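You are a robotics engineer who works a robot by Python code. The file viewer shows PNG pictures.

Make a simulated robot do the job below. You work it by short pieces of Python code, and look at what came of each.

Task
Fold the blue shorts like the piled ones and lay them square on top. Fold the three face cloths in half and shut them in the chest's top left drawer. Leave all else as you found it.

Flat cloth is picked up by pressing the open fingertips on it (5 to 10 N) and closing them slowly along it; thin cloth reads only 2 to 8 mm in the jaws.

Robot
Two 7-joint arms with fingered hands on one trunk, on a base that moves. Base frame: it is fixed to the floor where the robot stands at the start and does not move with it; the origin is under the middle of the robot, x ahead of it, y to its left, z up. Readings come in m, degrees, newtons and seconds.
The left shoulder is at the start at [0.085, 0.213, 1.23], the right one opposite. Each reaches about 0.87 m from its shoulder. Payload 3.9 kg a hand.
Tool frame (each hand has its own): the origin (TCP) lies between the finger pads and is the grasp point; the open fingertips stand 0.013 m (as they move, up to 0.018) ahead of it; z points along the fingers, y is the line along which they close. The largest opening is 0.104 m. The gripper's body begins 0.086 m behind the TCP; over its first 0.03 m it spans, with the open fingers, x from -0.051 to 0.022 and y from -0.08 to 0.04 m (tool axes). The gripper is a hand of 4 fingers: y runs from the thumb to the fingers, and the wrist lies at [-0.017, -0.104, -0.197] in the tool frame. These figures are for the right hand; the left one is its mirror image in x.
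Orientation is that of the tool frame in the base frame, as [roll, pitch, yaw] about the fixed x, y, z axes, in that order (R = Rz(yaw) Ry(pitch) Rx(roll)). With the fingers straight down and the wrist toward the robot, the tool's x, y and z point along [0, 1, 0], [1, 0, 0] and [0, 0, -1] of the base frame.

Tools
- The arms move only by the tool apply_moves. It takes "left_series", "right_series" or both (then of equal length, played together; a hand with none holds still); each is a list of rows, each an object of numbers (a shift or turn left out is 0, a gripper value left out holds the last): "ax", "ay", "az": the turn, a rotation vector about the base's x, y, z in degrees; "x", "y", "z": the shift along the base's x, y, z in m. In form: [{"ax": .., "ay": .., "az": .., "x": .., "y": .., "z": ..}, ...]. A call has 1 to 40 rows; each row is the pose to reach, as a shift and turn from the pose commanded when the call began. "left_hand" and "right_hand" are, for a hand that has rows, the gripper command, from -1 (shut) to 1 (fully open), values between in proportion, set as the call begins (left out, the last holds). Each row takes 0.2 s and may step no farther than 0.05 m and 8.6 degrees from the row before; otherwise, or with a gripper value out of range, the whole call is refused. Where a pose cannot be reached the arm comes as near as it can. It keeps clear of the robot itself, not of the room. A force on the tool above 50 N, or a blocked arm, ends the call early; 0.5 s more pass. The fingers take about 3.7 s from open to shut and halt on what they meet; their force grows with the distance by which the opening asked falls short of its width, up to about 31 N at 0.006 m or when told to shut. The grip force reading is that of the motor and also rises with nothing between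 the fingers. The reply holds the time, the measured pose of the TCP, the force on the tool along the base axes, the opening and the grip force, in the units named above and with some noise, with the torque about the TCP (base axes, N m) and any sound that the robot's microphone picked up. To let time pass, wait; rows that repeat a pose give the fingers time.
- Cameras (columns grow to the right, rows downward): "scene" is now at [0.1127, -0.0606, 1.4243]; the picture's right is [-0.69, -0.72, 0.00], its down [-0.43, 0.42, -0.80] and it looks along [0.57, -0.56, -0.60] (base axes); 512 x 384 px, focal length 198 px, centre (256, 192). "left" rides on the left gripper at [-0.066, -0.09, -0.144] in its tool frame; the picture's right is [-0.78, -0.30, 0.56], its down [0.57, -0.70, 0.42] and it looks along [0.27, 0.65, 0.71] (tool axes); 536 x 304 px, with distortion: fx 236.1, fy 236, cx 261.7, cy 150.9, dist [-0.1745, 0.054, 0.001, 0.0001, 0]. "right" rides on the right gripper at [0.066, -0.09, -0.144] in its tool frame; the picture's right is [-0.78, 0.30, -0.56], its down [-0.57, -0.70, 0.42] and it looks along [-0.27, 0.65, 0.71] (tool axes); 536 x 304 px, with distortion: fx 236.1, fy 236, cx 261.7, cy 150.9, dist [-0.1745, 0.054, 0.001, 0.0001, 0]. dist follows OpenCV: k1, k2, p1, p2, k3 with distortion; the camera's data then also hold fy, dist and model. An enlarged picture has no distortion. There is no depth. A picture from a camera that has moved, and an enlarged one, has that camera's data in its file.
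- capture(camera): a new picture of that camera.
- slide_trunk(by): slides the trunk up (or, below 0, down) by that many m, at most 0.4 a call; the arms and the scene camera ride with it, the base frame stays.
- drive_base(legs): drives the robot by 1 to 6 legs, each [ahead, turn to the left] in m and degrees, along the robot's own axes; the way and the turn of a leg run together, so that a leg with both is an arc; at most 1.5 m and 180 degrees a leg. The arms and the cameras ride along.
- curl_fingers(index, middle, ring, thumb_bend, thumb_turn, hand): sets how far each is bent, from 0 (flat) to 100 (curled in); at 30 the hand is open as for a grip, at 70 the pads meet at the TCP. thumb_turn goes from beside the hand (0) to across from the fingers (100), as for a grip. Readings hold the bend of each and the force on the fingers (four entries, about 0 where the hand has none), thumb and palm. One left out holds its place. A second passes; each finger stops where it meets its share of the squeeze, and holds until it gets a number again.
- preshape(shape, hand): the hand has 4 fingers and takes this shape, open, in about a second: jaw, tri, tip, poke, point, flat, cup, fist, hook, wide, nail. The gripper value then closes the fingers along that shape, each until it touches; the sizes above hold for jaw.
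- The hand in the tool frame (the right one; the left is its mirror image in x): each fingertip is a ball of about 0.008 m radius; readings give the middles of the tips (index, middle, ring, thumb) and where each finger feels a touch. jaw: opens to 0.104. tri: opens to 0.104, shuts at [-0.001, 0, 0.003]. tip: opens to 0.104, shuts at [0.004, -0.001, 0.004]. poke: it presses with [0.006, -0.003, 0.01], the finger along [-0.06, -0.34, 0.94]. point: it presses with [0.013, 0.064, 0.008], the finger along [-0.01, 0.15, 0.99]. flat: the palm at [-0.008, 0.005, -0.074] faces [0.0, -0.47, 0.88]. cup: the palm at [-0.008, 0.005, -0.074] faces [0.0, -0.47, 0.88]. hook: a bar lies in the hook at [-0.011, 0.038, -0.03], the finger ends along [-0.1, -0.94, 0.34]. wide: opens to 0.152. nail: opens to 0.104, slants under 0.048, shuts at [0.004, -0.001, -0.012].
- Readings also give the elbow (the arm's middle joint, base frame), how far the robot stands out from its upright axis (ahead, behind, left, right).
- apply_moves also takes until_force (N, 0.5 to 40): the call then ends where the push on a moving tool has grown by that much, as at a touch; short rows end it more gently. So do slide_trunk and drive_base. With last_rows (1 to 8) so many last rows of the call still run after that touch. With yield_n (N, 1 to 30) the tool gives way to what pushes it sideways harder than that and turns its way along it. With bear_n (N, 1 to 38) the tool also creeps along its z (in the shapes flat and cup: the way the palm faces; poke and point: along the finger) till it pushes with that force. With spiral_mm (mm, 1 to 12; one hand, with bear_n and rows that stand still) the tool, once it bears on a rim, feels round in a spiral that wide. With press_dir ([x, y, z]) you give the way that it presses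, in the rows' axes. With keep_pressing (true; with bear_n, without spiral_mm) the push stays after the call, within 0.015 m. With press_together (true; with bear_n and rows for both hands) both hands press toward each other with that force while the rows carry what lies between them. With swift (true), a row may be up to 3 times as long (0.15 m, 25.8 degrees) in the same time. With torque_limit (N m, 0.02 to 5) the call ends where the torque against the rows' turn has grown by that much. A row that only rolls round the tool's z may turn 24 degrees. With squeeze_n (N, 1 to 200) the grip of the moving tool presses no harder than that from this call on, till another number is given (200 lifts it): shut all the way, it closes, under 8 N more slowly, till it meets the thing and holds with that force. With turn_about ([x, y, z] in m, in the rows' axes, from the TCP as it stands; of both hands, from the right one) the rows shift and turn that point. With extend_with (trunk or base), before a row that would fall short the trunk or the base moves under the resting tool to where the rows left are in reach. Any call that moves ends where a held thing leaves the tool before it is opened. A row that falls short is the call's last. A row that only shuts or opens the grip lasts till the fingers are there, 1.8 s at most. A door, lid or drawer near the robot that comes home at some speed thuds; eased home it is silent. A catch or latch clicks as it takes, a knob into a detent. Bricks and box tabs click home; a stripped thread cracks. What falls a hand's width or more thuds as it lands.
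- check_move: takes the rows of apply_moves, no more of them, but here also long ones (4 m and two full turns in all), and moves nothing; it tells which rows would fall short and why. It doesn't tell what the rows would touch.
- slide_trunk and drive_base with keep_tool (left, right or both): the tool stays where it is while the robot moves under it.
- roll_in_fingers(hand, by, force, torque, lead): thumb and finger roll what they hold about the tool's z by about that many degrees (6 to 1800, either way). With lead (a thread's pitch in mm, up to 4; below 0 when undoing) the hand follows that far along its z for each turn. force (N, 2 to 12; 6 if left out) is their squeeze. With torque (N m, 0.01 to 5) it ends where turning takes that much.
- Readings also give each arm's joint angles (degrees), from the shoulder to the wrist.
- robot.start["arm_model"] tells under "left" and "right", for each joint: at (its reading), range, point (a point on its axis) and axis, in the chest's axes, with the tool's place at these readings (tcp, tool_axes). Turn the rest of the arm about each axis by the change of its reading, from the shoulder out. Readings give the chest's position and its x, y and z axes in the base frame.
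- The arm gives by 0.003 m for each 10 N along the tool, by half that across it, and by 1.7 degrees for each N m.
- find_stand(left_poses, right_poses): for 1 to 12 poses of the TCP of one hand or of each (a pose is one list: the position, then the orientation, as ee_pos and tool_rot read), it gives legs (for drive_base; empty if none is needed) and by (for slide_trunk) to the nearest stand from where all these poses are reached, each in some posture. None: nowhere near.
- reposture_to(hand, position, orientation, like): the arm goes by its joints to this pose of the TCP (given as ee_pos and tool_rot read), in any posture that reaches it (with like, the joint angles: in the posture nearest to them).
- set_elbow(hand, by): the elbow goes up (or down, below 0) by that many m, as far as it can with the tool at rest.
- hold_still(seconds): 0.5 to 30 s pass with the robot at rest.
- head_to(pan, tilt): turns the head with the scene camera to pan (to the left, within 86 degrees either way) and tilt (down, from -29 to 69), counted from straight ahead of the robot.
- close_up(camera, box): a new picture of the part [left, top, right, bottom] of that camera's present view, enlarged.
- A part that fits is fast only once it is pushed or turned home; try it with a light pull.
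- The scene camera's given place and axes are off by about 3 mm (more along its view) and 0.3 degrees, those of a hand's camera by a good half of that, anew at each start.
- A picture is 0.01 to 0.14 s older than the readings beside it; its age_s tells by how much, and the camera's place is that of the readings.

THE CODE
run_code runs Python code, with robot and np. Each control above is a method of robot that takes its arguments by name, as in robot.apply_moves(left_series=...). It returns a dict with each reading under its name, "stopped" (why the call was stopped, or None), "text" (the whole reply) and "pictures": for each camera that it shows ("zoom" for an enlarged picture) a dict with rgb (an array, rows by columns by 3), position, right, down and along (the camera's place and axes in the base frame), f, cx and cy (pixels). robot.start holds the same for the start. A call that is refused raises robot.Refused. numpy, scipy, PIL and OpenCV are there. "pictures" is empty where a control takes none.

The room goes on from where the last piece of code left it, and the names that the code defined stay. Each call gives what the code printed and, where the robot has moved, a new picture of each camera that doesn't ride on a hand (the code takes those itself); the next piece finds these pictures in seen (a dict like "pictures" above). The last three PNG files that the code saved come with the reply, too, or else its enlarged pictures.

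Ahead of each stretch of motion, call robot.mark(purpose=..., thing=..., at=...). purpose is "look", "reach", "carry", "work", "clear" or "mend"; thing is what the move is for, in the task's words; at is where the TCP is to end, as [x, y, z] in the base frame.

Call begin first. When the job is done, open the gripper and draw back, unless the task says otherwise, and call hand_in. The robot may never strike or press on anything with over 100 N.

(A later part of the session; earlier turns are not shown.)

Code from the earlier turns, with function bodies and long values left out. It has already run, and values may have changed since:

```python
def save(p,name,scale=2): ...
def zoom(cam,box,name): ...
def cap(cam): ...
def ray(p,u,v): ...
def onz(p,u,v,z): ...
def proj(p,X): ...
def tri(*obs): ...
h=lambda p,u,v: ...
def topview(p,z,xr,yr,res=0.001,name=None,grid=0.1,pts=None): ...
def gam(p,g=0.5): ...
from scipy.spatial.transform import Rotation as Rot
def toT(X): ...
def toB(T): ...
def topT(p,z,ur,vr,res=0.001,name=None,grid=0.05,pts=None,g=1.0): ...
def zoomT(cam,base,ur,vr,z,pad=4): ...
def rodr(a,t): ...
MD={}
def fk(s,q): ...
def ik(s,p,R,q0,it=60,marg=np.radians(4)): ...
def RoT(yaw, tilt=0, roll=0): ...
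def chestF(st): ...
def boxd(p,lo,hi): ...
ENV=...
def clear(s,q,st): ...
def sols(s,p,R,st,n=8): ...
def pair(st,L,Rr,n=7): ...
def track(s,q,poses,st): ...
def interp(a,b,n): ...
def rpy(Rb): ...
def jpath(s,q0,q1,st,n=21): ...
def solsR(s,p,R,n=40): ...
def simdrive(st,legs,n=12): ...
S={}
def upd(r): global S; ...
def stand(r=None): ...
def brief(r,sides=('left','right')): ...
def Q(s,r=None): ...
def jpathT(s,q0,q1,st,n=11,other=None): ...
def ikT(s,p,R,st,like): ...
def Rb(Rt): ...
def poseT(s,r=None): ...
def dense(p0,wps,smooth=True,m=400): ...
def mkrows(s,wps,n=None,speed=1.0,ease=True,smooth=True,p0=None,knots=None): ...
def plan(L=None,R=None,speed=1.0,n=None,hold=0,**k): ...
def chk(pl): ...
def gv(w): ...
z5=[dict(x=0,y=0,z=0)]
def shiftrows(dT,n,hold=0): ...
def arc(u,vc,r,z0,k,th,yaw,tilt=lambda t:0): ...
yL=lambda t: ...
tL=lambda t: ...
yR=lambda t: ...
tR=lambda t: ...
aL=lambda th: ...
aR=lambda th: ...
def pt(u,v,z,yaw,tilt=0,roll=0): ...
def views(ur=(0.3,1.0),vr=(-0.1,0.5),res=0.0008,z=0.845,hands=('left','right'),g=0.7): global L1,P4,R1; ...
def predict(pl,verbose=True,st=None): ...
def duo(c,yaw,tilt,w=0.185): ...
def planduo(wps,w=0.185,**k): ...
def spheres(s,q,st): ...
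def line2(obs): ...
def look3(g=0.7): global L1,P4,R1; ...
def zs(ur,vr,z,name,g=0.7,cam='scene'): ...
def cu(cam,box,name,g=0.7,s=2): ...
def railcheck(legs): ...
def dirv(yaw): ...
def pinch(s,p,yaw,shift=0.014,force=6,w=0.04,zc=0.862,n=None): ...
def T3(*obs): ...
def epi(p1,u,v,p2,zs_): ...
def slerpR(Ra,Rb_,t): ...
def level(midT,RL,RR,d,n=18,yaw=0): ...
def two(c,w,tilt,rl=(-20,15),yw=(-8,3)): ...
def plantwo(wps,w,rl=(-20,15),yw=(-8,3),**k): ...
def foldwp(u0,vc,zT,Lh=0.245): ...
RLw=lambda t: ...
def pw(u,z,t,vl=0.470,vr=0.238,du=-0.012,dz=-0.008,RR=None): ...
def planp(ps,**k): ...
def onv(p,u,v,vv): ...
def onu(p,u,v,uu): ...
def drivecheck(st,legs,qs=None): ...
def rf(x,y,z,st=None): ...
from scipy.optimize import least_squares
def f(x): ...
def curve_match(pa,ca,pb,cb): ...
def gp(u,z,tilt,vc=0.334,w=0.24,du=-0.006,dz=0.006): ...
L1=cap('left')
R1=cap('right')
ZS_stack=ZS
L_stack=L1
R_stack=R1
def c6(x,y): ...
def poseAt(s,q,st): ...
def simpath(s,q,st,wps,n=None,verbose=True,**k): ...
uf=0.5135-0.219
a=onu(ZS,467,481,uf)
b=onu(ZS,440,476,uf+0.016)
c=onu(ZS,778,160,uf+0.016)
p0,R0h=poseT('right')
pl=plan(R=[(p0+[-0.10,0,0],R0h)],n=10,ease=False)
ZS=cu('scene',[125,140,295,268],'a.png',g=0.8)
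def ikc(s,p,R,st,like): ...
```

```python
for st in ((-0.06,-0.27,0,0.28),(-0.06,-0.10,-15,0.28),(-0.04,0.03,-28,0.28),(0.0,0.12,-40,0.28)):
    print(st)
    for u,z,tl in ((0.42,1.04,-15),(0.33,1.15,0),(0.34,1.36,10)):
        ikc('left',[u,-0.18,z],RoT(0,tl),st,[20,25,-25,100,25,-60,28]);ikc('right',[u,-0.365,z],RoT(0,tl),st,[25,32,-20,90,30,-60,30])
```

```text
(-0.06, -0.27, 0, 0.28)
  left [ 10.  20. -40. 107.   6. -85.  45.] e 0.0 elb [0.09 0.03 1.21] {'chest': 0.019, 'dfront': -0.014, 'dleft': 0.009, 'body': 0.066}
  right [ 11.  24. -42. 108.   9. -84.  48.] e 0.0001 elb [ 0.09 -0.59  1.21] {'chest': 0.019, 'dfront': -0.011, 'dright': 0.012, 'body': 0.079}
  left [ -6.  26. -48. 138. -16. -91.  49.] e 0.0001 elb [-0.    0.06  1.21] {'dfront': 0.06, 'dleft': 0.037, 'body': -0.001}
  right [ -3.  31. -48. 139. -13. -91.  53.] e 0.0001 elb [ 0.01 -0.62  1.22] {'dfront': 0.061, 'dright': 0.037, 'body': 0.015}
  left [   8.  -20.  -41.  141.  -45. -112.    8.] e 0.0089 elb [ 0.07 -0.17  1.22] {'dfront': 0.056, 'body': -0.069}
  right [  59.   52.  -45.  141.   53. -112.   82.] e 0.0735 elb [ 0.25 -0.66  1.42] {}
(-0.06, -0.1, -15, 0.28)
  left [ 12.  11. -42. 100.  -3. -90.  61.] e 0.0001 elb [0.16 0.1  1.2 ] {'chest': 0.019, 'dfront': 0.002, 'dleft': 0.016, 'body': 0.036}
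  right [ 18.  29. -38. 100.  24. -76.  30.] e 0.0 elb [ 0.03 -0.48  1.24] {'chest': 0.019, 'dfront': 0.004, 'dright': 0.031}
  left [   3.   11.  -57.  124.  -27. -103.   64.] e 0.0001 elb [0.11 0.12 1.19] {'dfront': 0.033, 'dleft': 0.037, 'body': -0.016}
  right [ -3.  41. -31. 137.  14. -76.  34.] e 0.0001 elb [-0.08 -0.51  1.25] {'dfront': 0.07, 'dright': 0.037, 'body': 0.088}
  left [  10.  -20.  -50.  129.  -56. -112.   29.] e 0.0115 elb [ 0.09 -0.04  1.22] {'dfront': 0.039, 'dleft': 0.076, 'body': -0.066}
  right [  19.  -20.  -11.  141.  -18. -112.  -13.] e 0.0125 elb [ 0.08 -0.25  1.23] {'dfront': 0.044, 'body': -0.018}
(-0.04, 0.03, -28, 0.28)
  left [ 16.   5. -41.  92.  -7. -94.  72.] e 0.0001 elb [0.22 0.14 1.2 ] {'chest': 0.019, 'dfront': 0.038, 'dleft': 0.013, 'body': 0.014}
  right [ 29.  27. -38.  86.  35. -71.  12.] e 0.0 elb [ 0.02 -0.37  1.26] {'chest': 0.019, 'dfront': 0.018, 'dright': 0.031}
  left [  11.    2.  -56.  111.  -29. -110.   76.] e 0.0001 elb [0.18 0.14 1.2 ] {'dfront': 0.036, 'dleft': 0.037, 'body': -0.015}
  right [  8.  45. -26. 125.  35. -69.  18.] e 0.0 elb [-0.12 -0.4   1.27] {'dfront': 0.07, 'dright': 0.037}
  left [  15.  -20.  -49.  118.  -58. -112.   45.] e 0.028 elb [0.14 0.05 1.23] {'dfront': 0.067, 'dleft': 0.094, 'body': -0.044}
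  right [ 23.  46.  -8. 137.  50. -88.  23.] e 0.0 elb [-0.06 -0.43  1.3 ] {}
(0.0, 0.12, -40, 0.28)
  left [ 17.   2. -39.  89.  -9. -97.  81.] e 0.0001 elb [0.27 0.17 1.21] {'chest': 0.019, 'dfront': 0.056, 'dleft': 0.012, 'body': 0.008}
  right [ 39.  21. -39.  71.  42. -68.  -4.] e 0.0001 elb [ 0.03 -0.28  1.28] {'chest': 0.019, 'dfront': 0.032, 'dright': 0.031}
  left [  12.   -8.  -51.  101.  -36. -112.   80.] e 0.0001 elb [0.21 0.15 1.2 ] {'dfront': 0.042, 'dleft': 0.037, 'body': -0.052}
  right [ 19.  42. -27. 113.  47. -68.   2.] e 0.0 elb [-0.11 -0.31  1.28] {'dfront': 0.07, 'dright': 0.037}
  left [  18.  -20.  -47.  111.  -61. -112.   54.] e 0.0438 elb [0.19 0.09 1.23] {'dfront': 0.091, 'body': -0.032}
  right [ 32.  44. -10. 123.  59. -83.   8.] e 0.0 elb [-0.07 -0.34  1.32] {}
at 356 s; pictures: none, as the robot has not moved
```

```python
for st in ((-0.17,-0.27,0,0.28),(-0.22,-0.27,0,0.28),(-0.18,-0.08,-17,0.28),(-0.12,0.08,-33,0.28)):
    print(st)
    for u,z,tl in ((0.415,1.04,-10),(0.32,1.15,0),(0.36,1.36,15)):
        ikc('left',[u,-0.18,z],RoT(0,tl),st,[30,35,-25,90,35,-60,28]);ikc('right',[u,-0.365,z],RoT(0,tl),st,[30,35,-25,90,35,-60,28])
```

```text
(-0.17, -0.27, 0, 0.28)
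  left [ 26.  21. -42.  89.  13. -74.  48.] e 0.0 elb [0.06 0.03 1.24] {'chest': 0.027, 'dfront': -0.003, 'dleft': 0.027}
  right [ 26.  22. -42.  89.  14. -74.  48.] e 0.0 elb [ 0.05 -0.57  1.24] {'chest': 0.027, 'dfront': -0.002, 'dright': 0.027}
  left [ 13.  29. -43. 124.   1. -88.  53.] e 0.0001 elb [-0.01  0.07  1.23] {'dfront': 0.061, 'dleft': 0.037, 'body': 0.084}
  right [ 12.  30. -42. 125.   2. -88.  53.] e 0.0001 elb [-0.01 -0.62  1.23] {'dfront': 0.061, 'dright': 0.037, 'body': 0.084}
  left [  35.   30.  -34.  133.    9. -105.   52.] e 0.0001 elb [0.09 0.06 1.28] {}
  right [  34.   31.  -33.  134.    9. -104.   52.] e 0.0001 elb [ 0.09 -0.61  1.28] {}
(-0.22, -0.27, 0, 0.28)
  left [ 34.  18. -42.  76.  17. -70.  45.] e 0.0 elb [0.04 0.01 1.26] {'chest': 0.027, 'dfront': 0.008, 'dleft': 0.03}
  right [ 34.  19. -41.  76.  18. -70.  45.] e 0.0 elb [ 0.04 -0.55  1.26] {'chest': 0.027, 'dfront': 0.008, 'dright': 0.03}
  left [ 19.  27. -41. 115.   6. -85.  52.] e 0.0001 elb [-0.03  0.06  1.24] {'dfront': 0.061, 'dleft': 0.037}
  right [ 19.  28. -40. 116.   6. -85.  51.] e 0.0001 elb [-0.03 -0.6   1.24] {'dfront': 0.061, 'dright': 0.037}
  left [ 39.  30. -33. 124.  11. -99.  51.] e 0.0001 elb [0.06 0.06 1.3 ] {}
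  right [ 38.  30. -32. 124.  12. -98.  50.] e 0.0001 elb [ 0.06 -0.6   1.3 ] {}
(-0.18, -0.08, -17, 0.28)
  left [ 29.  15. -42.  82.   6. -80.  64.] e 0.0001 elb [0.13 0.11 1.24] {'chest': 0.027, 'dfront': 0.004, 'dleft': 0.019, 'body': 0.088}
  right [ 37.  21. -42.  72.  29. -63.  25.] e 0.0 elb [ 0.   -0.43  1.27] {'chest': 0.027, 'dfront': 0.02, 'dright': 0.03}
  left [ 20.  18. -48. 113.  -8. -99.  68.] e 0.0001 elb [0.09 0.13 1.22] {'dfront': 0.055, 'dleft': 0.037, 'body': 0.071}
  right [ 20.  37. -35. 115.  23. -73.  33.] e 0.0 elb [-0.1  -0.5   1.26] {'dfront': 0.061, 'dright': 0.037}
  left [  35.    3.  -33.  117.  -23. -112.   46.] e 0.0002 elb [0.13 0.04 1.25] {'dfront': 0.072, 'body': 0.072}
  right [ 36.  39. -24. 124.  30. -83.  36.] e 0.0 elb [-0.04 -0.52  1.31] {}
(-0.12, 0.08, -33, 0.28)
  left [ 29.  11. -42.  79.   1. -87.  79.] e 0.0001 elb [0.21 0.16 1.24] {'chest': 0.027, 'dfront': 0.027, 'dleft': 0.012, 'body': 0.074}
  right [ 48.  16. -41.  54.  43. -57.  -0.] e 0.0001 elb [ 0.01 -0.3   1.31] {'chest': 0.028, 'dfront': 0.042, 'dright': 0.03}
  left [  25.    8.  -50.  103.  -14. -109.   82.] e 0.0001 elb [0.19 0.16 1.22] {'dfront': 0.05, 'dleft': 0.037, 'body': 0.046}
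  right [ 29.  39. -34. 103.  42. -66.  12.] e 0.0 elb [-0.13 -0.36  1.29] {'dfront': 0.061, 'dright': 0.037}
  left [  35.  -15.  -29.  103.  -48. -112.   47.] e 0.0002 elb [0.14 0.05 1.26] {'dfront': 0.08, 'body': 0.042}
  right [ 41.  41. -22. 111.  49. -73.  16.] e 0.0 elb [-0.09 -0.39  1.34] {}
at 356 s; pictures: none, as the robot has not moved
```

```python
def ikE(s,p,R,st,like,ez):
    o,Rc=chestF(st);m=MD[s];pc=Rc.T@(np.array(p)-o);Rr=Rc.T@R;ql=np.radians(like)
    def f(q):
        x,Rx,P,_=fk(s,q);return np.r_[pc-x,0.2*Rot.from_matrix(Rr@Rx.T).as_rotvec(),0.05*(P[3][2]+o[2]-ez),0.0003*(q-ql)]
    lo=m['rg'][:,0]+0.05;hi=m['rg'][:,1]-0.05
    r=least_squares(f,np.clip(ql,lo+1e-3,hi-1e-3),bounds=(lo,hi));q=r.x
    c,pp,_=clear(s,q,st);print(' ',s,np.degrees(q).round(),'e',round(np.linalg.norm(r.fun[:6]),4),'elb',pp[4].round(2),'fe',pp[8].round(3),'wr',pp[9].round(3),{k:round(float(v),3) for k,v in c.items() if v<0.1});return q
for st in ((-0.22,-0.27,0,0.285),(-0.17,-0.27,0,0.285)):
  for tl in (-10,-20):
    print(st,tl)
    for ez in (1.26,1.32,1.38):
        ikE('right',[0.41,-0.365,1.04],RoT(0,tl),st,[30,35,-35,80,35,-60,38],ez)
```

```text
(-0.22, -0.27, 0, 0.285) -10
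  right [ 32.  19. -41.  77.  17. -69.  45.] e 0.0 elb [ 0.04 -0.55  1.26] fe [ 0.303 -0.338  1.232] wr [ 0.341 -0.382  1.252] {'chest': 0.032, 'dfront': 0.008, 'dright': 0.03}
  right [ 45.  33. -64.  80.  32. -62.  62.] e 0.0 elb [ 0.08 -0.6   1.32] fe [ 0.293 -0.353  1.227] wr [ 0.341 -0.382  1.252] {'chest': 0.032, 'dfront': 0.019, 'dright': 0.03}
  right [ 59.  39. -85.  82.  42. -54.  74.] e 0.0 elb [ 0.11 -0.61  1.38] fe [ 0.289 -0.365  1.225] wr [ 0.341 -0.382  1.252] {'chest': 0.032, 'dfront': 0.033, 'dright': 0.03}
(-0.22, -0.27, 0, 0.285) -20
  right [ 35.   5. -24.  64.  11. -78.  30.] e 0.0 elb [ 0.05 -0.48  1.26] fe [ 0.35  -0.328  1.252] wr [ 0.379 -0.382  1.26 ] {'chest': 0.026, 'dfront': 0.018, 'dright': 0.031, 'body': 0.082}
  right [ 47.  27. -58.  71.  42. -69.  50.] e 0.0 elb [ 0.09 -0.57  1.32] fe [ 0.334 -0.343  1.247] wr [ 0.379 -0.382  1.26 ] {'chest': 0.026, 'dfront': 0.045, 'dright': 0.031}
  right [ 61.  35. -81.  74.  57. -59.  61.] e 0.0 elb [ 0.12 -0.59  1.38] fe [ 0.328 -0.352  1.245] wr [ 0.379 -0.382  1.26 ] {'chest': 0.026, 'dfront': 0.063, 'dright': 0.031}
(-0.17, -0.27, 0, 0.285) -10
  right [ 28.  28. -48.  91.  18. -72.  54.] e 0.0 elb [ 0.06 -0.59  1.26] fe [ 0.297 -0.345  1.229] wr [ 0.341 -0.382  1.252] {'chest': 0.032, 'dfront': 0.007, 'dright': 0.03}
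  right [ 41.  39. -67.  93.  29. -65.  69.] e 0.0 elb [ 0.11 -0.63  1.32] fe [ 0.29  -0.359  1.226] wr [ 0.341 -0.382  1.252] {'chest': 0.032, 'dfront': 0.021, 'dright': 0.03}
  right [ 56.  45. -86.  95.  36. -57.  81.] e 0.0 elb [ 0.14 -0.64  1.38] fe [ 0.287 -0.372  1.224] wr [ 0.341 -0.382  1.252] {'chest': 0.032, 'dfront': 0.036, 'dright': 0.03}
(-0.17, -0.27, 0, 0.285) -20
  right [ 31.  21. -42.  83.  25. -80.  45.] e 0.0 elb [ 0.08 -0.56  1.26] fe [ 0.337 -0.338  1.248] wr [ 0.379 -0.382  1.26 ] {'chest': 0.026, 'dfront': 0.016, 'dright': 0.031}
  right [ 44.  35. -63.  87.  41. -71.  59.] e 0.0 elb [ 0.12 -0.61  1.32] fe [ 0.329 -0.35   1.245] wr [ 0.379 -0.382  1.26 ] {'chest': 0.026, 'dfront': 0.046, 'dright': 0.031}
  right [ 57.  42. -82.  89.  51. -61.  69.] e 0.0 elb [ 0.15 -0.62  1.38] fe [ 0.324 -0.36   1.244] wr [ 0.379 -0.382  1.26 ] {'chest': 0.026, 'dfront': 0.066, 'dright': 0.031}
at 356 s; pictures: none, as the robot has not moved
```

```python
st=stand()
Rw=[([0.158,-0.224,1.19],RoT(0,88)),([0.165,-0.20,1.255],RoT(-5,68)),([0.28,-0.11,1.275],RoT(-12,38)),([0.39,0.0,1.23],RoT(-18,22)),(rf(0.585,-0.085,1.10),RoT(-22,10))]
Lw=[(rf(0.60,0.125,1.03),RoT(-22,8,-5))]
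pl=plan(R=Rw,L=Lw,n=18);res=predict(pl);chk(pl)
print([ (round(float(t[2]['dfront']),3),round(float(t[2]['dleft']),3),round(float(t[2]['chest']),3)) for t in res['right']])
qs={s:res[s][-1][0] for s in res}
goal=[0.175,0.385,4]
def f(x):
    e=simdrive(st,[[0,x[0]],[x[1],x[2]]])[-1];return [(e[0]-goal[0])*100,(e[1]-goal[1])*100,e[2]-goal[2]]
x=least_squares(f,[30,0.25,0]).x;legs=[[0,round(float(x[0]),1)],[round(float(x[1]),3),round(float(x[2]),1)]]
print(legs,drivecheck(st,legs,qs))
```

```text
left end q [ 22.  21. -25. 115.   6. -85.  41.] elb [0.24 0.55 1.02] err 0.0 {'chest': 0.212, 'back': 0.485, 'left': 0.35, 'table': 0.152, 'rear': 0.737, 'rwall': 1.297, 'rwall2': 1.027, 'towels': 1.291, 'fuse': 0.302, 'rail': 0.309, 'dfront': 0.32, 'dleft': 0.227, 'dright': 0.597, 'body': 0.082}
right end q [-62. 142.  56. 126.  42. -40. 102.] elb [-0.05 -0.11  1.41] err 0.409 {'chest': 0.085, 'back': 0.597, 'left': 0.795, 'table': 0.359, 'rear': 0.344, 'rwall': 0.669, 'rwall2': 0.672, 'towels': 0.614, 'fuse': 0.69, 'rail': 0.726, 'dfront': 0.024, 'dleft': 0.048, 'dright': 0.196, 'body': 0.133}
18 rows: right hand would fall short: row 17, 18 (row 17: joint 1, 2 at its end (1 is at the shoulder); short by 0.015 m and 1.0 degrees; another posture of the arm reaches the last pose; with extend_with the robot looks for a place from which the rows are in reach)
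[(0.024, 0.132, 0.349), (0.029, 0.135, 0.35), (0.036, 0.136, 0.348), (0.052, 0.139, 0.344), (0.065, 0.141, 0.34), (0.068, 0.132, 0.326), (0.072, 0.12, 0.298), (0.079, 0.113, 0.262), (0.091, 0.11, 0.226), (0.102, 0.106, 0.194), (0.108, 0.099, 0.158), (0.115, 0.092, 0.124), (0.127, 0.087, 0.103), (0.131, 0.08, 0.091), (0.122, 0.07, 0.085), (0.169, 0.158, 0.124), (0.239, 0.275, 0.255), (0.077, 0.048, 0.096)]
[[0, 31.3], [0.252, -2.7]] (array([0.175, 0.385, 3.995, 0.07 ]), {'chest': 0.09, 'back': 0.243, 'left': 0.242, 'table': 0.125, 'rear': 0.6, 'rwall': 0.789, 'rwall2': 0.807, 'towels': 0.906, 'fuse': 0.217, 'rail': 0.203, 'dfront': 0.08, 'dleft': 0.07, 'dright': 0.399, 'base': 0.086})
at 356 s; pictures: scene
```

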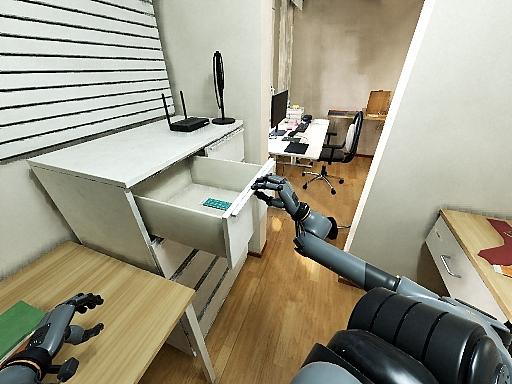

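```python
end=(rf(0.585,-0.085,1.08),RoT(-22,10))
opts={'low':[([0.155,-0.224,1.182],RoT(0,88)),([0.14,-0.15,1.10],RoT(-8,72)),([0.16,-0.03,1.02],RoT(-18,48)),([0.29,0.03,1.0],RoT(-22,26)),(rf(0.585,-0.075,1.02),RoT(-22,10))],
'far':[([0.158,-0.224,1.19],RoT(0,88)),([0.17,-0.24,1.25],RoT(-10,75)),([0.32,-0.20,1.265],RoT(-20,52)),([0.43,-0.07,1.26],RoT(-22,32)),([0.44,0.02,1.18],RoT(-22,20)),end],
'far2':[([0.158,-0.224,1.19],RoT(0,88)),([0.17,-0.25,1.245],RoT(-15,80)),([0.33,-0.21,1.255],RoT(-25,62)),([0.44,-0.08,1.245],RoT(-25,42)),([0.45,0.01,1.17],RoT(-22,25)),end]}
for k,w in opts.items():
    print(k);pl=plan(R=w);res=predict(pl);chk(pl)
    print([tuple(np.degrees(t[0][:4]).round().astype(int).tolist()) for t in res['right'][::2]])
```

```text
low
right end q [ 22.  13. -31. 114.  -4. -85.  37.] elb [0.   0.03 1.01] err 0.009 {'chest': 0.088, 'back': 0.594, 'left': 0.743, 'table': 0.255, 'rear': 0.303, 'rwall': 0.668, 'rwall2': 0.672, 'towels': 0.644, 'fuse': 0.703, 'rail': 0.658, 'dfront': 0.018, 'dleft': 0.042, 'dright': 0.196, 'body': 0.015}
16 rows: every row is in reach
[(-34, 50, 15, 112), (-43, 47, 17, 119), (-52, 38, 11, 131), (-56, 20, 0, 137), (-52, 38, -9, 139), (-22, 29, -31, 139), (0, 22, -34, 130), (16, 16, -32, 119)]
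far
right end q [ 44.  48. -48. 123.  24. -85.  66.] elb [ 0.01 -0.11  1.15] err 0.0 {'chest': 0.056, 'back': 0.586, 'left': 0.809, 'table': 0.328, 'rear': 0.343, 'rwall': 0.669, 'rwall2': 0.645, 'towels': 0.636, 'fuse': 0.71, 'rail': 0.729, 'dfront': 0.024, 'dleft': 0.062, 'dright': 0.196, 'body': 0.181}
20 rows: every row is in reach
[(-34, 50, 16, 113), (-39, 51, 24, 120), (-40, 53, 32, 127), (-23, 57, 25, 131), (1, 63, 7, 129), (27, 66, -15, 126), (46, 60, -30, 124), (51, 52, -39, 124), (50, 49, -44, 123), (46, 48, -47, 123)]
far2
right end q [ 29.  18. -29. 118.   3. -94.  38.] elb [0.03 0.   1.04] err 0.0 {'chest': 0.045, 'back': 0.579, 'left': 0.809, 'table': 0.307, 'rear': 0.335, 'rwall': 0.669, 'rwall2': 0.639, 'towels': 0.652, 'fuse': 0.711, 'rail': 0.73, 'dfront': 0.002, 'dleft': 0.036, 'dright': 0.195, 'body': 0.102}
21 rows: every row is in reach
[(-34, 50, 16, 113), (-36, 48, 22, 119), (-34, 44, 28, 127), (-20, 41, 23, 131), (2, 33, 10, 129), (16, 32, -1, 125), (28, 28, -12, 122), (34, 24, -20, 121), (34, 20, -25, 119), (32, 18, -28, 117), (29, 18, -29, 118)]
at 356 s; pictures: scene
```

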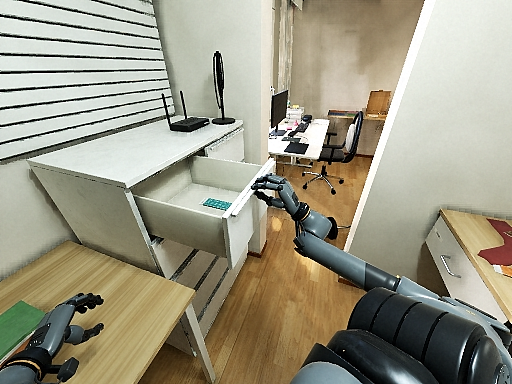

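```python
end=(rf(0.59,-0.075,1.04),RoT(-22,10))
opts={'m1':[([0.155,-0.224,1.19],RoT(0,88)),([0.165,-0.255,1.265],RoT(-15,80)),([0.33,-0.215,1.285],RoT(-25,62)),([0.435,-0.08,1.27],RoT(-25,42)),([0.44,0.025,1.18],RoT(-22,25)),end],
'm2':[([0.155,-0.224,1.19],RoT(0,88)),([0.165,-0.25,1.26],RoT(-12,78)),([0.33,-0.21,1.27],RoT(-22,57)),([0.435,-0.075,1.26],RoT(-24,37)),([0.44,0.025,1.17],RoT(-22,22)),end]}
for k,w in opts.items():
    print(k);pl=plan(R=w,L=Lw,n=21);res=predict(pl)
    print([ round(float(min(t[2]['dfront'],t[2]['dleft'],t[2]['chest'])),3) for t in res['right']])
    qs={s:res[s][-1][0] for s in res};e,c=drivecheck(st,legs,qs);print({k:v for k,v in c.items() if v<0.15})
```

```text
m1
left end q [ 22.  21. -25. 115.   6. -85.  41.] elb [0.24 0.55 1.02] err 0.0 {'chest': 0.212, 'back': 0.485, 'left': 0.35, 'table': 0.152, 'rear': 0.737, 'rwall': 1.297, 'rwall2': 1.027, 'towels': 1.291, 'fuse': 0.302, 'rail': 0.308, 'dfront': 0.32, 'dleft': 0.227, 'dright': 0.597, 'body': 0.082}
right end q [ 29.  25. -36. 116.   5. -87.  47.] elb [ 0.01 -0.02  1.05] err 0.0 {'chest': 0.063, 'back': 0.587, 'left': 0.809, 'table': 0.287, 'rear': 0.339, 'rwall': 0.668, 'rwall2': 0.635, 'towels': 0.65, 'fuse': 0.71, 'rail': 0.729, 'dfront': 0.013, 'dleft': 0.05, 'dright': 0.196, 'body': 0.127}
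[0.026, 0.032, 0.043, 0.063, 0.07, 0.069, 0.06, 0.037, 0.024, 0.022, 0.013, 0.029, 0.029, 0.042, 0.058, 0.063, 0.067, 0.069, 0.072, 0.074, 0.074]
{'chest': 0.09, 'table': 0.125, 'dfront': 0.046, 'dleft': 0.071, 'base': 0.086}
m2
left end q [ 22.  21. -25. 115.   6. -85.  41.] elb [0.24 0.55 1.02] err 0.0 {'chest': 0.212, 'back': 0.485, 'left': 0.35, 'table': 0.152, 'rear': 0.737, 'rwall': 1.297, 'rwall2': 1.027, 'towels': 1.291, 'fuse': 0.302, 'rail': 0.308, 'dfront': 0.32, 'dleft': 0.227, 'dright': 0.597, 'body': 0.082}
right end q [ 34.  35. -43. 117.  12. -85.  57.] elb [ 0.01 -0.07  1.08] err 0.0 {'chest': 0.058, 'back': 0.586, 'left': 0.809, 'table': 0.287, 'rear': 0.341, 'rwall': 0.669, 'rwall2': 0.636, 'towels': 0.643, 'fuse': 0.71, 'rail': 0.729, 'dfront': 0.02, 'dleft': 0.059, 'dright': 0.196, 'body': 0.16}
[0.025, 0.032, 0.043, 0.062, 0.065, 0.061, 0.054, 0.042, 0.026, 0.033, 0.02, 0.033, 0.027, 0.03, 0.038, 0.046, 0.051, 0.056, 0.06, 0.062, 0.063]
{'chest': 0.065, 'table': 0.125, 'dfront': 0.004, 'dleft': 0.028, 'base': 0.086}
at 356 s; pictures: none, as the robot has not moved
```

```python
import time
rng=np.random.default_rng(0)
base=np.array([0.16,-0.255,1.275,-15,80, 0.32,-0.20,1.32,-25,62, 0.42,-0.05,1.30,-25,42, 0.44,0.04,1.19,-22,25],float)
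sc=np.array([0.02,0.03,0.02,8,8]*4)
def mk(x):return [([0.15,-0.224,1.19],RoT(0,88))]+[(x[i:i+3].tolist(),RoT(x[i+3],x[i+4])) for i in range(0,20,5)]+[end]
def score(x):
    q,tr=simpath('right',Q('right'),st,mk(x),n=21,verbose=False)
    c=min(min(t[2][k] for k in ('dfront','dleft','dright','chest','body')) for t in tr[3:]);err=max(t[1] for t in tr)
    el=tr[-1][3][4];rad=np.hypot(el[0]-st[0],el[1]-st[1])
    P=np.array([w[0] for w in mk(x)]);Ln=np.linalg.norm(np.diff(P,axis=0),axis=1).sum()
    return min(c,0.05)-5*err-0.7*max(0,rad-0.39)-0.04*Ln,c,rad,Ln
t0=time.time();best=base;bs=score(base);print(bs,time.time()-t0)
while time.time()-t0<40:
    x=best+sc*rng.normal(size=20)*(rng.random(20)<0.35)
    try:s_=score(x)
    except Exception as ex:continue
    if s_[0]>bs[0]:best,bs=x,s_
print(bs,best.round(3).reshape(4,5))
```

```text
(np.float64(-0.01740737190749162), np.float64(0.04140842739042641), np.float64(0.4302632191546853), np.float64(0.741612224307123)) 0.0363306999206543
(np.float64(0.024820495735474804), np.float64(0.050253444094616975), np.float64(0.3632859590298847), np.float64(0.6021842653865039)) [[  0.214  -0.195   1.284  -9.844  90.342]
 [  0.301  -0.123   1.306   3.18   63.906]
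 [  0.42   -0.019   1.214 -19.833  46.113]
 [  0.426   0.015   1.145 -39.232  54.513]]
at 356 s; pictures: none, as the robot has not moved
```

```python
for nm,x in {'a':[0.18,-0.20,1.28,-6,87, 0.30,-0.12,1.305,-6,66, 0.41,-0.015,1.22,-18,48, 0.43,0.03,1.13,-24,34],
             'b':[0.185,-0.195,1.285,-5,88, 0.30,-0.115,1.31,-3,66, 0.41,-0.01,1.22,-18,50, 0.43,0.025,1.14,-28,42]}.items():
    x=np.array(x);print(nm,score(x))
    pl=plan(R=mk(x),L=Lw,n=21);res=predict(pl)
    print([ round(float(min(t[2]['dfront'],t[2]['dleft'],t[2]['chest'],t[2]['body'])),3) for t in res['right']])
    qs={s:res[s][-1][0] for s in res};e,c=drivecheck(st,legs,qs);print({k:v for k,v in c.items() if v<0.15})
```

```text
a (np.float64(0.005986342362723919), np.float64(0.046389559423956006), np.float64(0.4111994230438093), np.float64(0.6127300764908723))
left end q [ 22.  21. -25. 115.   6. -85.  41.] elb [0.24 0.55 1.02] err 0.0 {'chest': 0.212, 'back': 0.485, 'left': 0.35, 'table': 0.152, 'rear': 0.737, 'rwall': 1.297, 'rwall2': 1.027, 'towels': 1.291, 'fuse': 0.302, 'rail': 0.308, 'dfront': 0.32, 'dleft': 0.227, 'dright': 0.597, 'body': 0.082}
right end q [ 31.  29. -39. 116.   8. -86.  51.] elb [ 0.01 -0.04  1.06] err 0.0 {'chest': 0.084, 'back': 0.589, 'left': 0.809, 'table': 0.287, 'rear': 0.339, 'rwall': 0.666, 'rwall2': 0.673, 'towels': 0.65, 'fuse': 0.71, 'rail': 0.729, 'dfront': 0.025, 'dleft': 0.06, 'dright': 0.196, 'body': 0.138}
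[0.025, 0.036, 0.04, 0.057, 0.072, 0.073, 0.071, 0.075, 0.057, 0.046, 0.051, 0.055, 0.064, 0.061, 0.06, 0.065, 0.069, 0.072, 0.074, 0.074, 0.074]
{'chest': 0.09, 'table': 0.125, 'dfront': 0.031, 'dleft': 0.055, 'base': 0.086}
b (np.float64(0.017395517995027067), np.float64(0.04680411178970181), np.float64(0.39525740324600667), np.float64(0.6164150391745067))
left end q [ 22.  21. -25. 115.   6. -85.  41.] elb [0.24 0.55 1.02] err 0.0 {'chest': 0.212, 'back': 0.485, 'left': 0.35, 'table': 0.152, 'rear': 0.737, 'rwall': 1.297, 'rwall2': 1.027, 'towels': 1.291, 'fuse': 0.302, 'rail': 0.308, 'dfront': 0.32, 'dleft': 0.227, 'dright': 0.597, 'body': 0.082}
right end q [ 29.  25. -36. 116.   5. -87.  47.] elb [ 0.01 -0.02  1.05] err 0.0 {'chest': 0.084, 'back': 0.589, 'left': 0.809, 'table': 0.287, 'rear': 0.34, 'rwall': 0.666, 'rwall2': 0.673, 'towels': 0.65, 'fuse': 0.71, 'rail': 0.73, 'dfront': 0.026, 'dleft': 0.061, 'dright': 0.197, 'body': 0.121}
[0.026, 0.036, 0.04, 0.058, 0.073, 0.073, 0.075, 0.074, 0.06, 0.047, 0.059, 0.062, 0.067, 0.061, 0.064, 0.068, 0.072, 0.074, 0.075, 0.075, 0.074]
{'chest': 0.09, 'table': 0.125, 'dfront': 0.046, 'dleft': 0.071, 'base': 0.086}
at 356 s; pictures: none, as the robot has not moved
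```

```python
robot.mark(purpose='clear',thing='top left drawer',at=[float(v) for v in toB(end[0])])
upd(robot.apply_moves(right_series=z5,right_hand=gv(0.026)));brief(S,('right',))
pl=plan(R=mk(x),L=Lw,n=21,knots=[0.12,0.30,0.52,0.74,0.87,1.0])
res=predict(pl)
if chk(pl):
    upd(robot.apply_moves(**pl,right_hand=gv(0.05),left_hand=gv(0.05)));brief(S)
st=stand()
def f(x):
    e=simdrive(st,[[0,x[0]],[x[1],x[2]]])[-1];return [(e[0]-goal[0])*100,(e[1]-goal[1])*100,e[2]-goal[2]]
xx=least_squares(f,[30,0.25,0]).x;legs=[[0,round(float(xx[0]),1)],[round(float(xx[1]),3),round(float(xx[2]),1)]]
print(legs,drivecheck(st,legs))
ZS=cu('scene',[125,140,295,268],'a.png',g=0.8)
```

```text
t 358.5 stopped None stand [ -0.077   0.363 -24.597   0.07 ]
right T [ 0.1866 -0.224   1.185 ] rot [90.0, -0.3, 75.2] F [0.3, -2.5, 3.3] open 0.0272 grip 0.1 q [-28.2, 48.9, 12.1, 110.7, 24.3, 47.3, 34.3] elb [-0.29 -0.02  1.1 ]
["right joints allow a turn about the tool's z of: [90.0, -360.0]"]
Traceback (most recent call last):
  File "code154", line 3, in <module>
    pl=plan(R=mk(x),L=Lw,n=21,knots=[0.12,0.30,0.52,0.74,0.87,1.0])
  File "code22", line 38, in plan
    rr=mkrows(s,w,n=n,**k);out[s+'_series']=rr+[rr[-1]]*hold
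  File "code22", line 28, in mkrows
    P,R=at(n);rows=[]
        ~~^^^
  File "code22", line 21, in at
    t=np.clip(x*d[-1] if knots is None else np.interp(x,[0]+list(knots),d),0,d[-1]);return f(t),sl(t).as_matrix()
                                            ~~~~~~~~~^^^^^^^^^^^^^^^^^^^^^
ValueError: fp and xp are not of the same length.
at 359 s; pictures: scene
```

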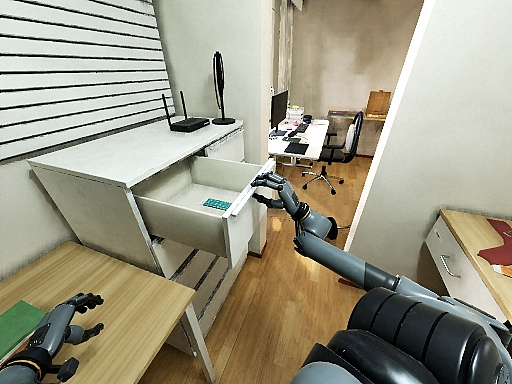

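```python
pl=plan(R=mk(x),L=Lw,n=21)
res=predict(pl)
if chk(pl):
    upd(robot.apply_moves(**pl,right_hand=gv(0.05),left_hand=gv(0.05)));brief(S)
st=stand()
def f(x):
    e=simdrive(st,[[0,x[0]],[x[1],x[2]]])[-1];return [(e[0]-goal[0])*100,(e[1]-goal[1])*100,e[2]-goal[2]]
xx=least_squares(f,[30,0.25,0]).x;legs=[[0,round(float(xx[0]),1)],[round(float(xx[1]),3),round(float(xx[2]),1)]]
print(legs,drivecheck(st,legs))
ZS=cu('scene',[125,140,295,268],'a.png',g=0.8)
```

```text
left end q [ 23.  21. -25. 115.   6. -85.  42.] elb [0.24 0.55 1.03] err 0.0 {'chest': 0.214, 'back': 0.485, 'left': 0.348, 'table': 0.152, 'rear': 0.737, 'rwall': 1.297, 'rwall2': 1.028, 'towels': 1.292, 'fuse': 0.3, 'rail': 0.307, 'dfront': 0.321, 'dleft': 0.228, 'dright': 0.598, 'body': 0.082}
right end q [ 27.  20. -33. 115.   2. -87.  43.] elb [0.01 0.   1.03] err 0.0 {'chest': 0.084, 'back': 0.589, 'left': 0.807, 'table': 0.287, 'rear': 0.34, 'rwall': 0.666, 'rwall2': 0.673, 'towels': 0.651, 'fuse': 0.709, 'rail': 0.728, 'dfront': 0.026, 'dleft': 0.061, 'dright': 0.197, 'body': 0.104}
21 rows: every row is in reach
t 363.3 stopped None stand [ -0.077   0.363 -24.601   0.07 ]
left T [0.5206 0.2248 1.0295] rot [172.1, 5.1, 52.8] F [0.5, -0.2, 0.3] open 0.0486 grip 0.0 q [22.6, 20.4, -25.3, 114.5, 5.7, -85.2, 41.2] elb [0.24 0.55 1.02]
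right T [0.4273 0.0514 1.0402] rot [170.1, -0.3, 54.1] F [0.0, 0.0, 0.3] open 0.049 grip 0.0 q [27.4, 22.0, -34.6, 115.4, 3.5, -87.3, 44.5] elb [ 0.01 -0.01  1.04]
["left joints allow a turn about the tool's z of: [230.0, -40.0]", "right joints allow a turn about the tool's z of: [40.0, -240.0]"]
[[0, 30.4], [0.253, -1.8]] (array([0.175, 0.385, 3.999, 0.07 ]), {'chest': 0.094, 'back': 0.239, 'left': 0.244, 'table': 0.125, 'rear': 0.6, 'rwall': 0.901, 'rwall2': 0.897, 'towels': 0.924, 'fuse': 0.218, 'rail': 0.205, 'dfront': 0.062, 'dleft': 0.086, 'dright': 0.421, 'base': 0.085})
at 363 s; pictures: scene, a.png
```

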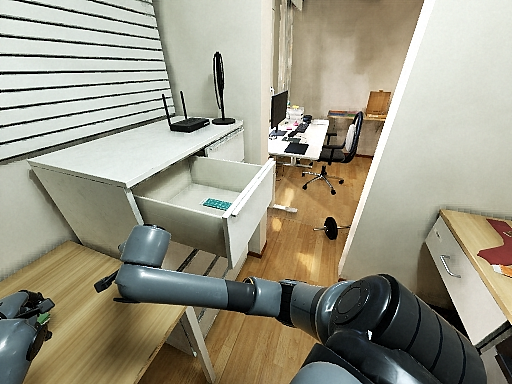

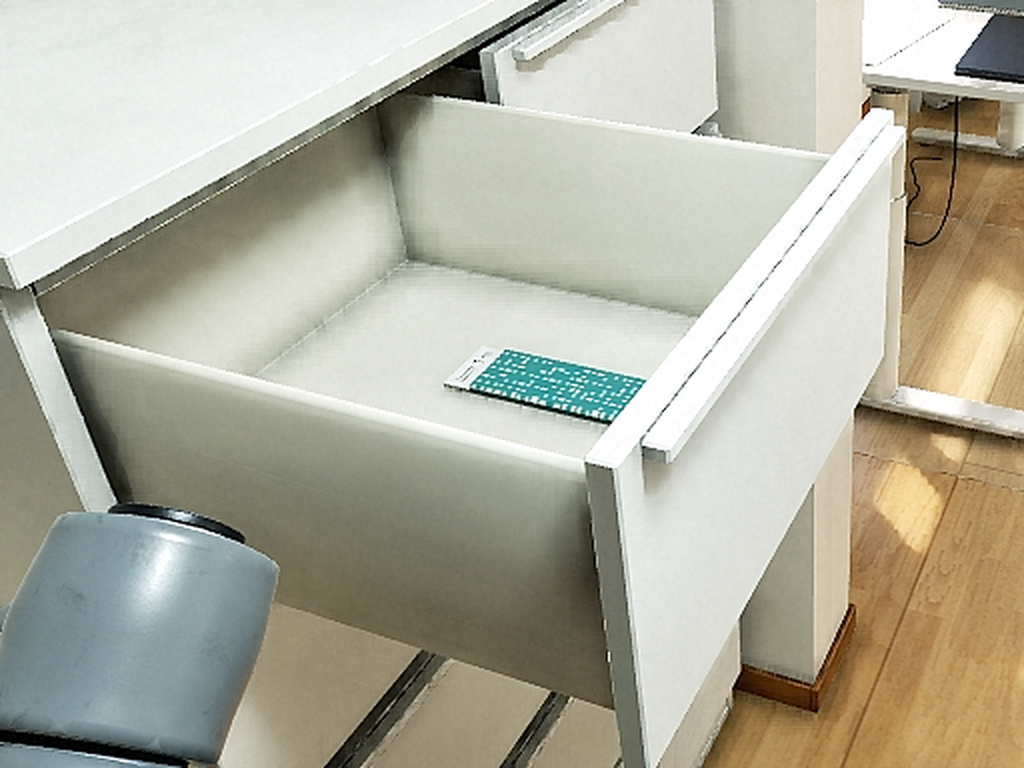

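```python
robot.mark(purpose='reach',thing='stack of three face cloths',at=[float(v) for v in toB([0.82,0.235,0.87])])
upd(robot.drive_base(legs=legs));brief(S)
upd(robot.head_to(pan=0,tilt=48))
look3(0.6)
```

```text
t 367.1 stopped None stand [0.177 0.385 3.972 0.07 ]
left T [0.7679 0.5497 1.029 ] rot [172.2, 5.2, 81.8] F [0.5, -0.1, 0.3] open 0.0486 grip 0.0 q [22.7, 20.3, -25.3, 114.5, 5.3, -85.4, 41.6] elb [0.37 0.7  1.03]
right T [0.7683 0.3524 1.0391] rot [170.1, -0.3, 82.6] F [-0.2, -0.1, 0.3] open 0.049 grip 0.0 q [27.3, 21.9, -34.6, 115.5, 3.3, -87.3, 44.6] elb [0.43 0.1  1.04]
at 369 s; pictures: scene, l.png, r.png, a.png
```

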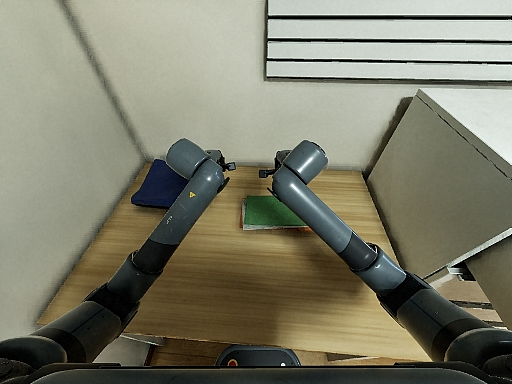

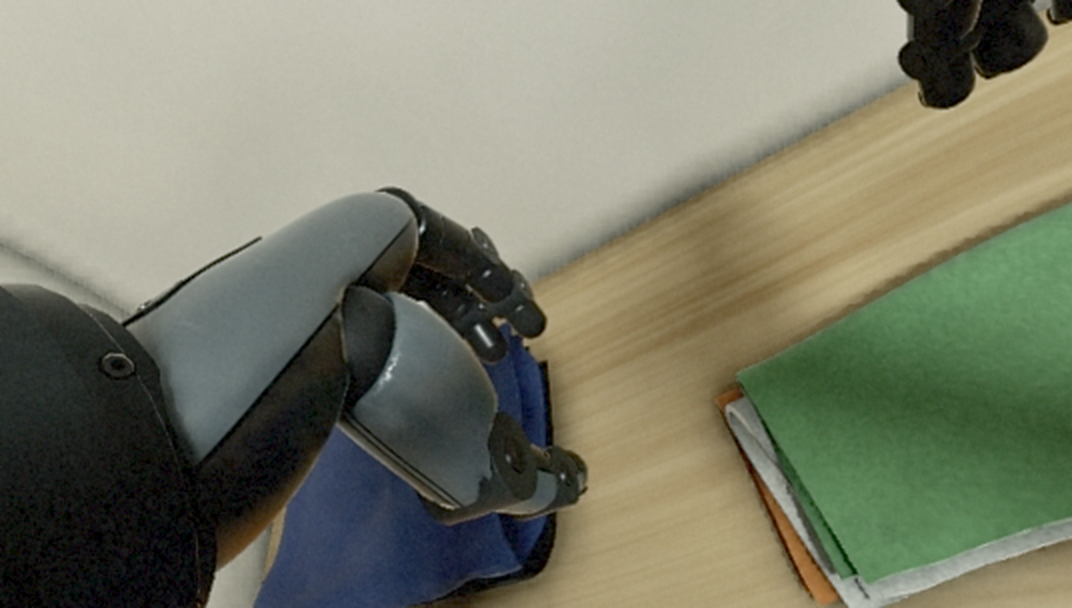

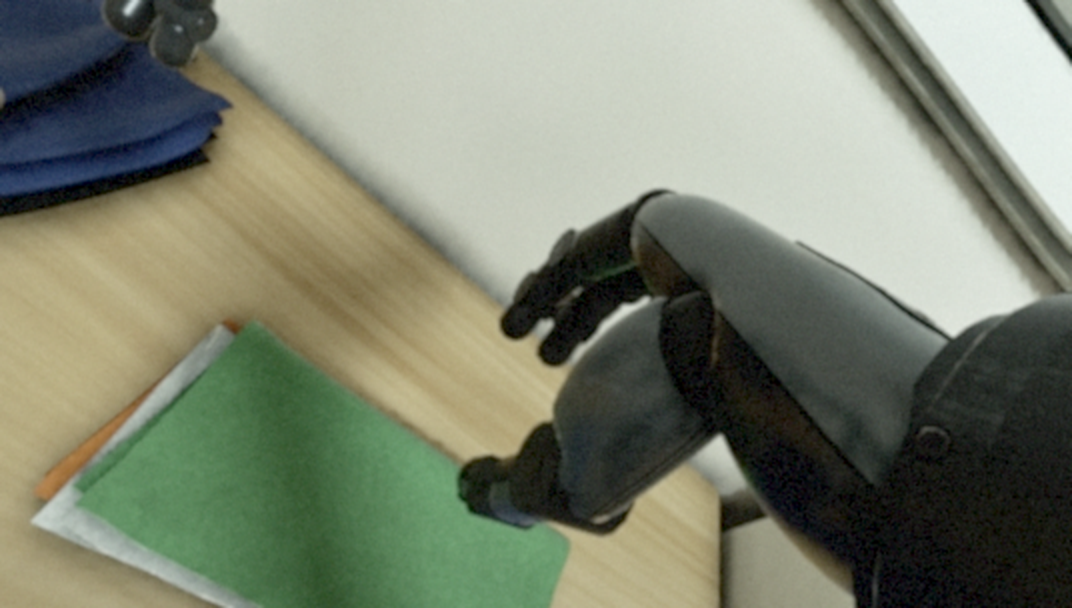

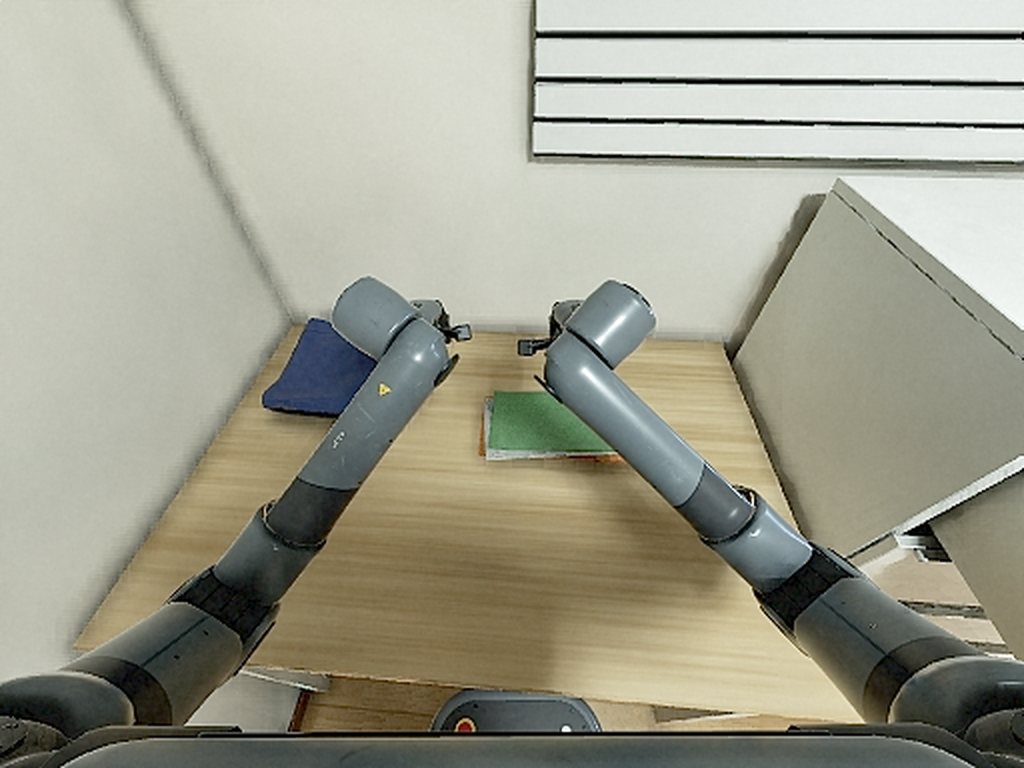

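```python
ZL=cu('left',[340,160,450,304],'l.png',g=0.55)
ZR=cu('right',[10,145,170,275],'r.png',g=0.55)
print('green FL',T3((L1,738,376),(R1,250,322)))
print('orange FL',T3((L1,717,398),(R1,232,321)))
print('green NL',T3((L1,866,584),(R1,77,505)))
print('white NL',T3((L1,850,606),(R1,33,522)))
for px in ((800,342),(900,288),(1000,236),(1068,206)):print('far edge L',toT(onz(*h(L1,*px),0.866)).round(3))
for px in ((300,358),(400,422),(460,460),(567,540)):print('far edge R',toT(onz(*h(R1,*px),0.866)).round(3))
```

```text
green FL (array([0.8061, 0.4746, 0.9051]), [0.003, 0.003])
orange FL (array([0.817 , 0.4918, 0.872 ]), [0.0023, 0.0023])
green NL (array([0.6875, 0.4649, 0.89  ]), [0.0039, 0.0039])
white NL (array([0.6801, 0.4751, 0.8736]), [0.0063, 0.0063])
far edge L [0.835 0.426 0.866]
far edge L [0.838 0.352 0.866]
far edge L [0.841 0.284 0.866]
far edge L [0.842 0.248 0.866]
far edge R [0.829 0.443 0.866]
far edge R [0.839 0.359 0.866]
far edge R [0.843 0.305 0.866]
far edge R [0.841 0.193 0.866]
at 369 s; pictures: l.png, r.png
```

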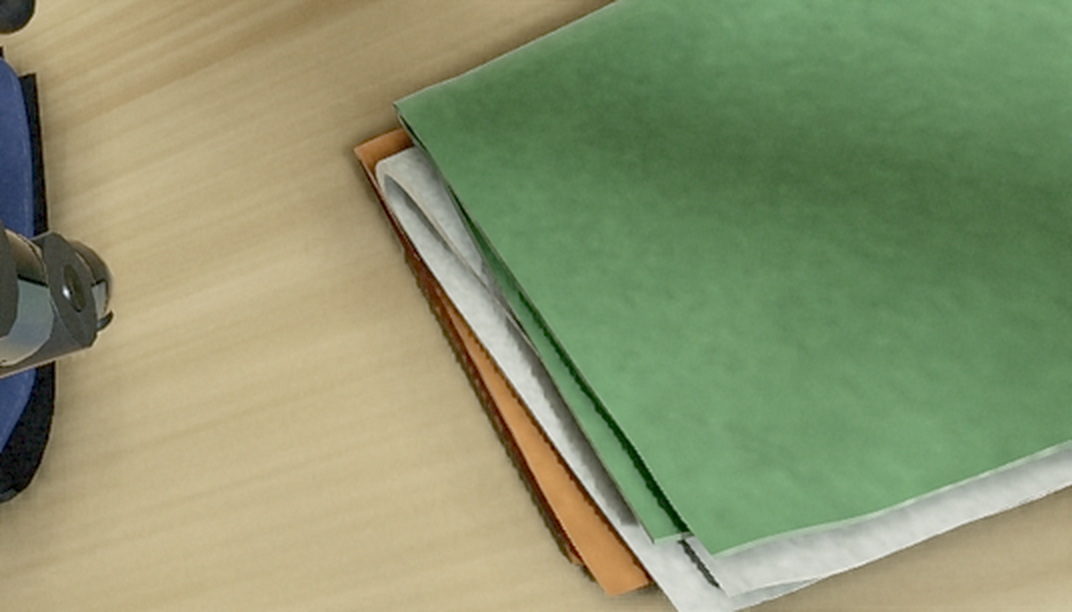

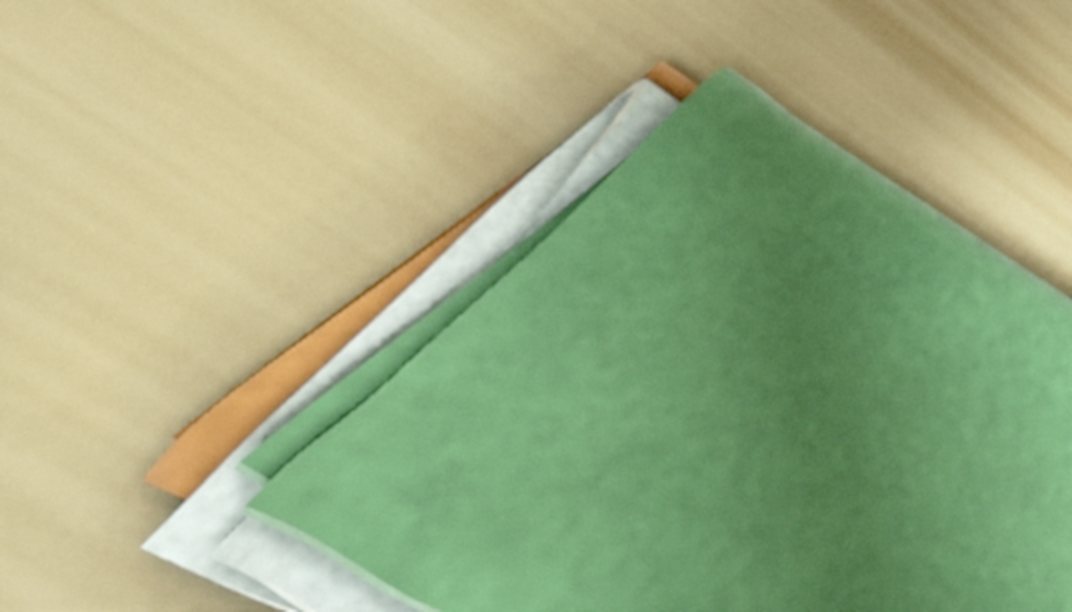

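```python
Rp=RoT(2,-25)
pl=plan(L=[([0.812,0.455,0.95],RoT(3,-14)),([0.826,0.432,0.888],Rp)],R=[([0.818,0.26,0.95],RoT(3,-14)),([0.834,0.238,0.888],Rp)],n=10)
res=predict(pl)
if chk(pl):
    upd(robot.apply_moves(**pl,left_hand=gv(0.054),right_hand=gv(0.054)));brief(S)
    look3(0.55)
```

```text
left end q [ 55.   1. -33.  48.  25. -82.  36.] elb [0.49 0.58 1.12] err 0.0 {'chest': 0.408, 'back': 0.162, 'left': 0.253, 'table': 0.129, 'rear': 0.892, 'rwall': 1.553, 'rwall2': 1.223, 'towels': 1.461, 'fuse': 0.22, 'rail': 0.325, 'dfront': 0.62, 'dleft': 0.496, 'dright': 0.843, 'body': 0.1}
right end q [ 41.  22. -26.  68.  31. -87.  28.] elb [0.49 0.12 1.08] err 0.0 {'chest': 0.106, 'back': 0.153, 'left': 0.59, 'table': 0.139, 'rear': 0.921, 'rwall': 1.155, 'rwall2': 0.911, 'towels': 1.263, 'fuse': 0.594, 'rail': 0.737, 'dfront': 0.183, 'dleft': 0.111, 'dright': 0.481, 'body': 0.116}
10 rows: every row is in reach
t 371.2 stopped None stand [0.175 0.385 3.967 0.07 ]
left T [0.8256 0.4318 0.8884] rot [-155.1, -0.2, 77.8] F [0.0, -0.2, 0.2] open 0.0531 grip 0.1 q [57.8, 7.4, -46.2, 51.5, 38.2, -80.0, 42.4] elb [0.5  0.6  1.13]
right T [0.8334 0.238  0.8884] rot [-155.0, 0.1, 77.7] F [0.1, -1.0, 0.9] open 0.0525 grip 0.0 q [41.2, 21.3, -25.9, 68.5, 30.6, -87.0, 27.9] elb [0.49 0.12 1.08]
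["left joints allow a turn about the tool's z of: [50.0, -30.0]", "right joints allow a turn about the tool's z of: [20.0, -60.0]"]
at 371 s; pictures: scene, l.png, r.png, a.png
```

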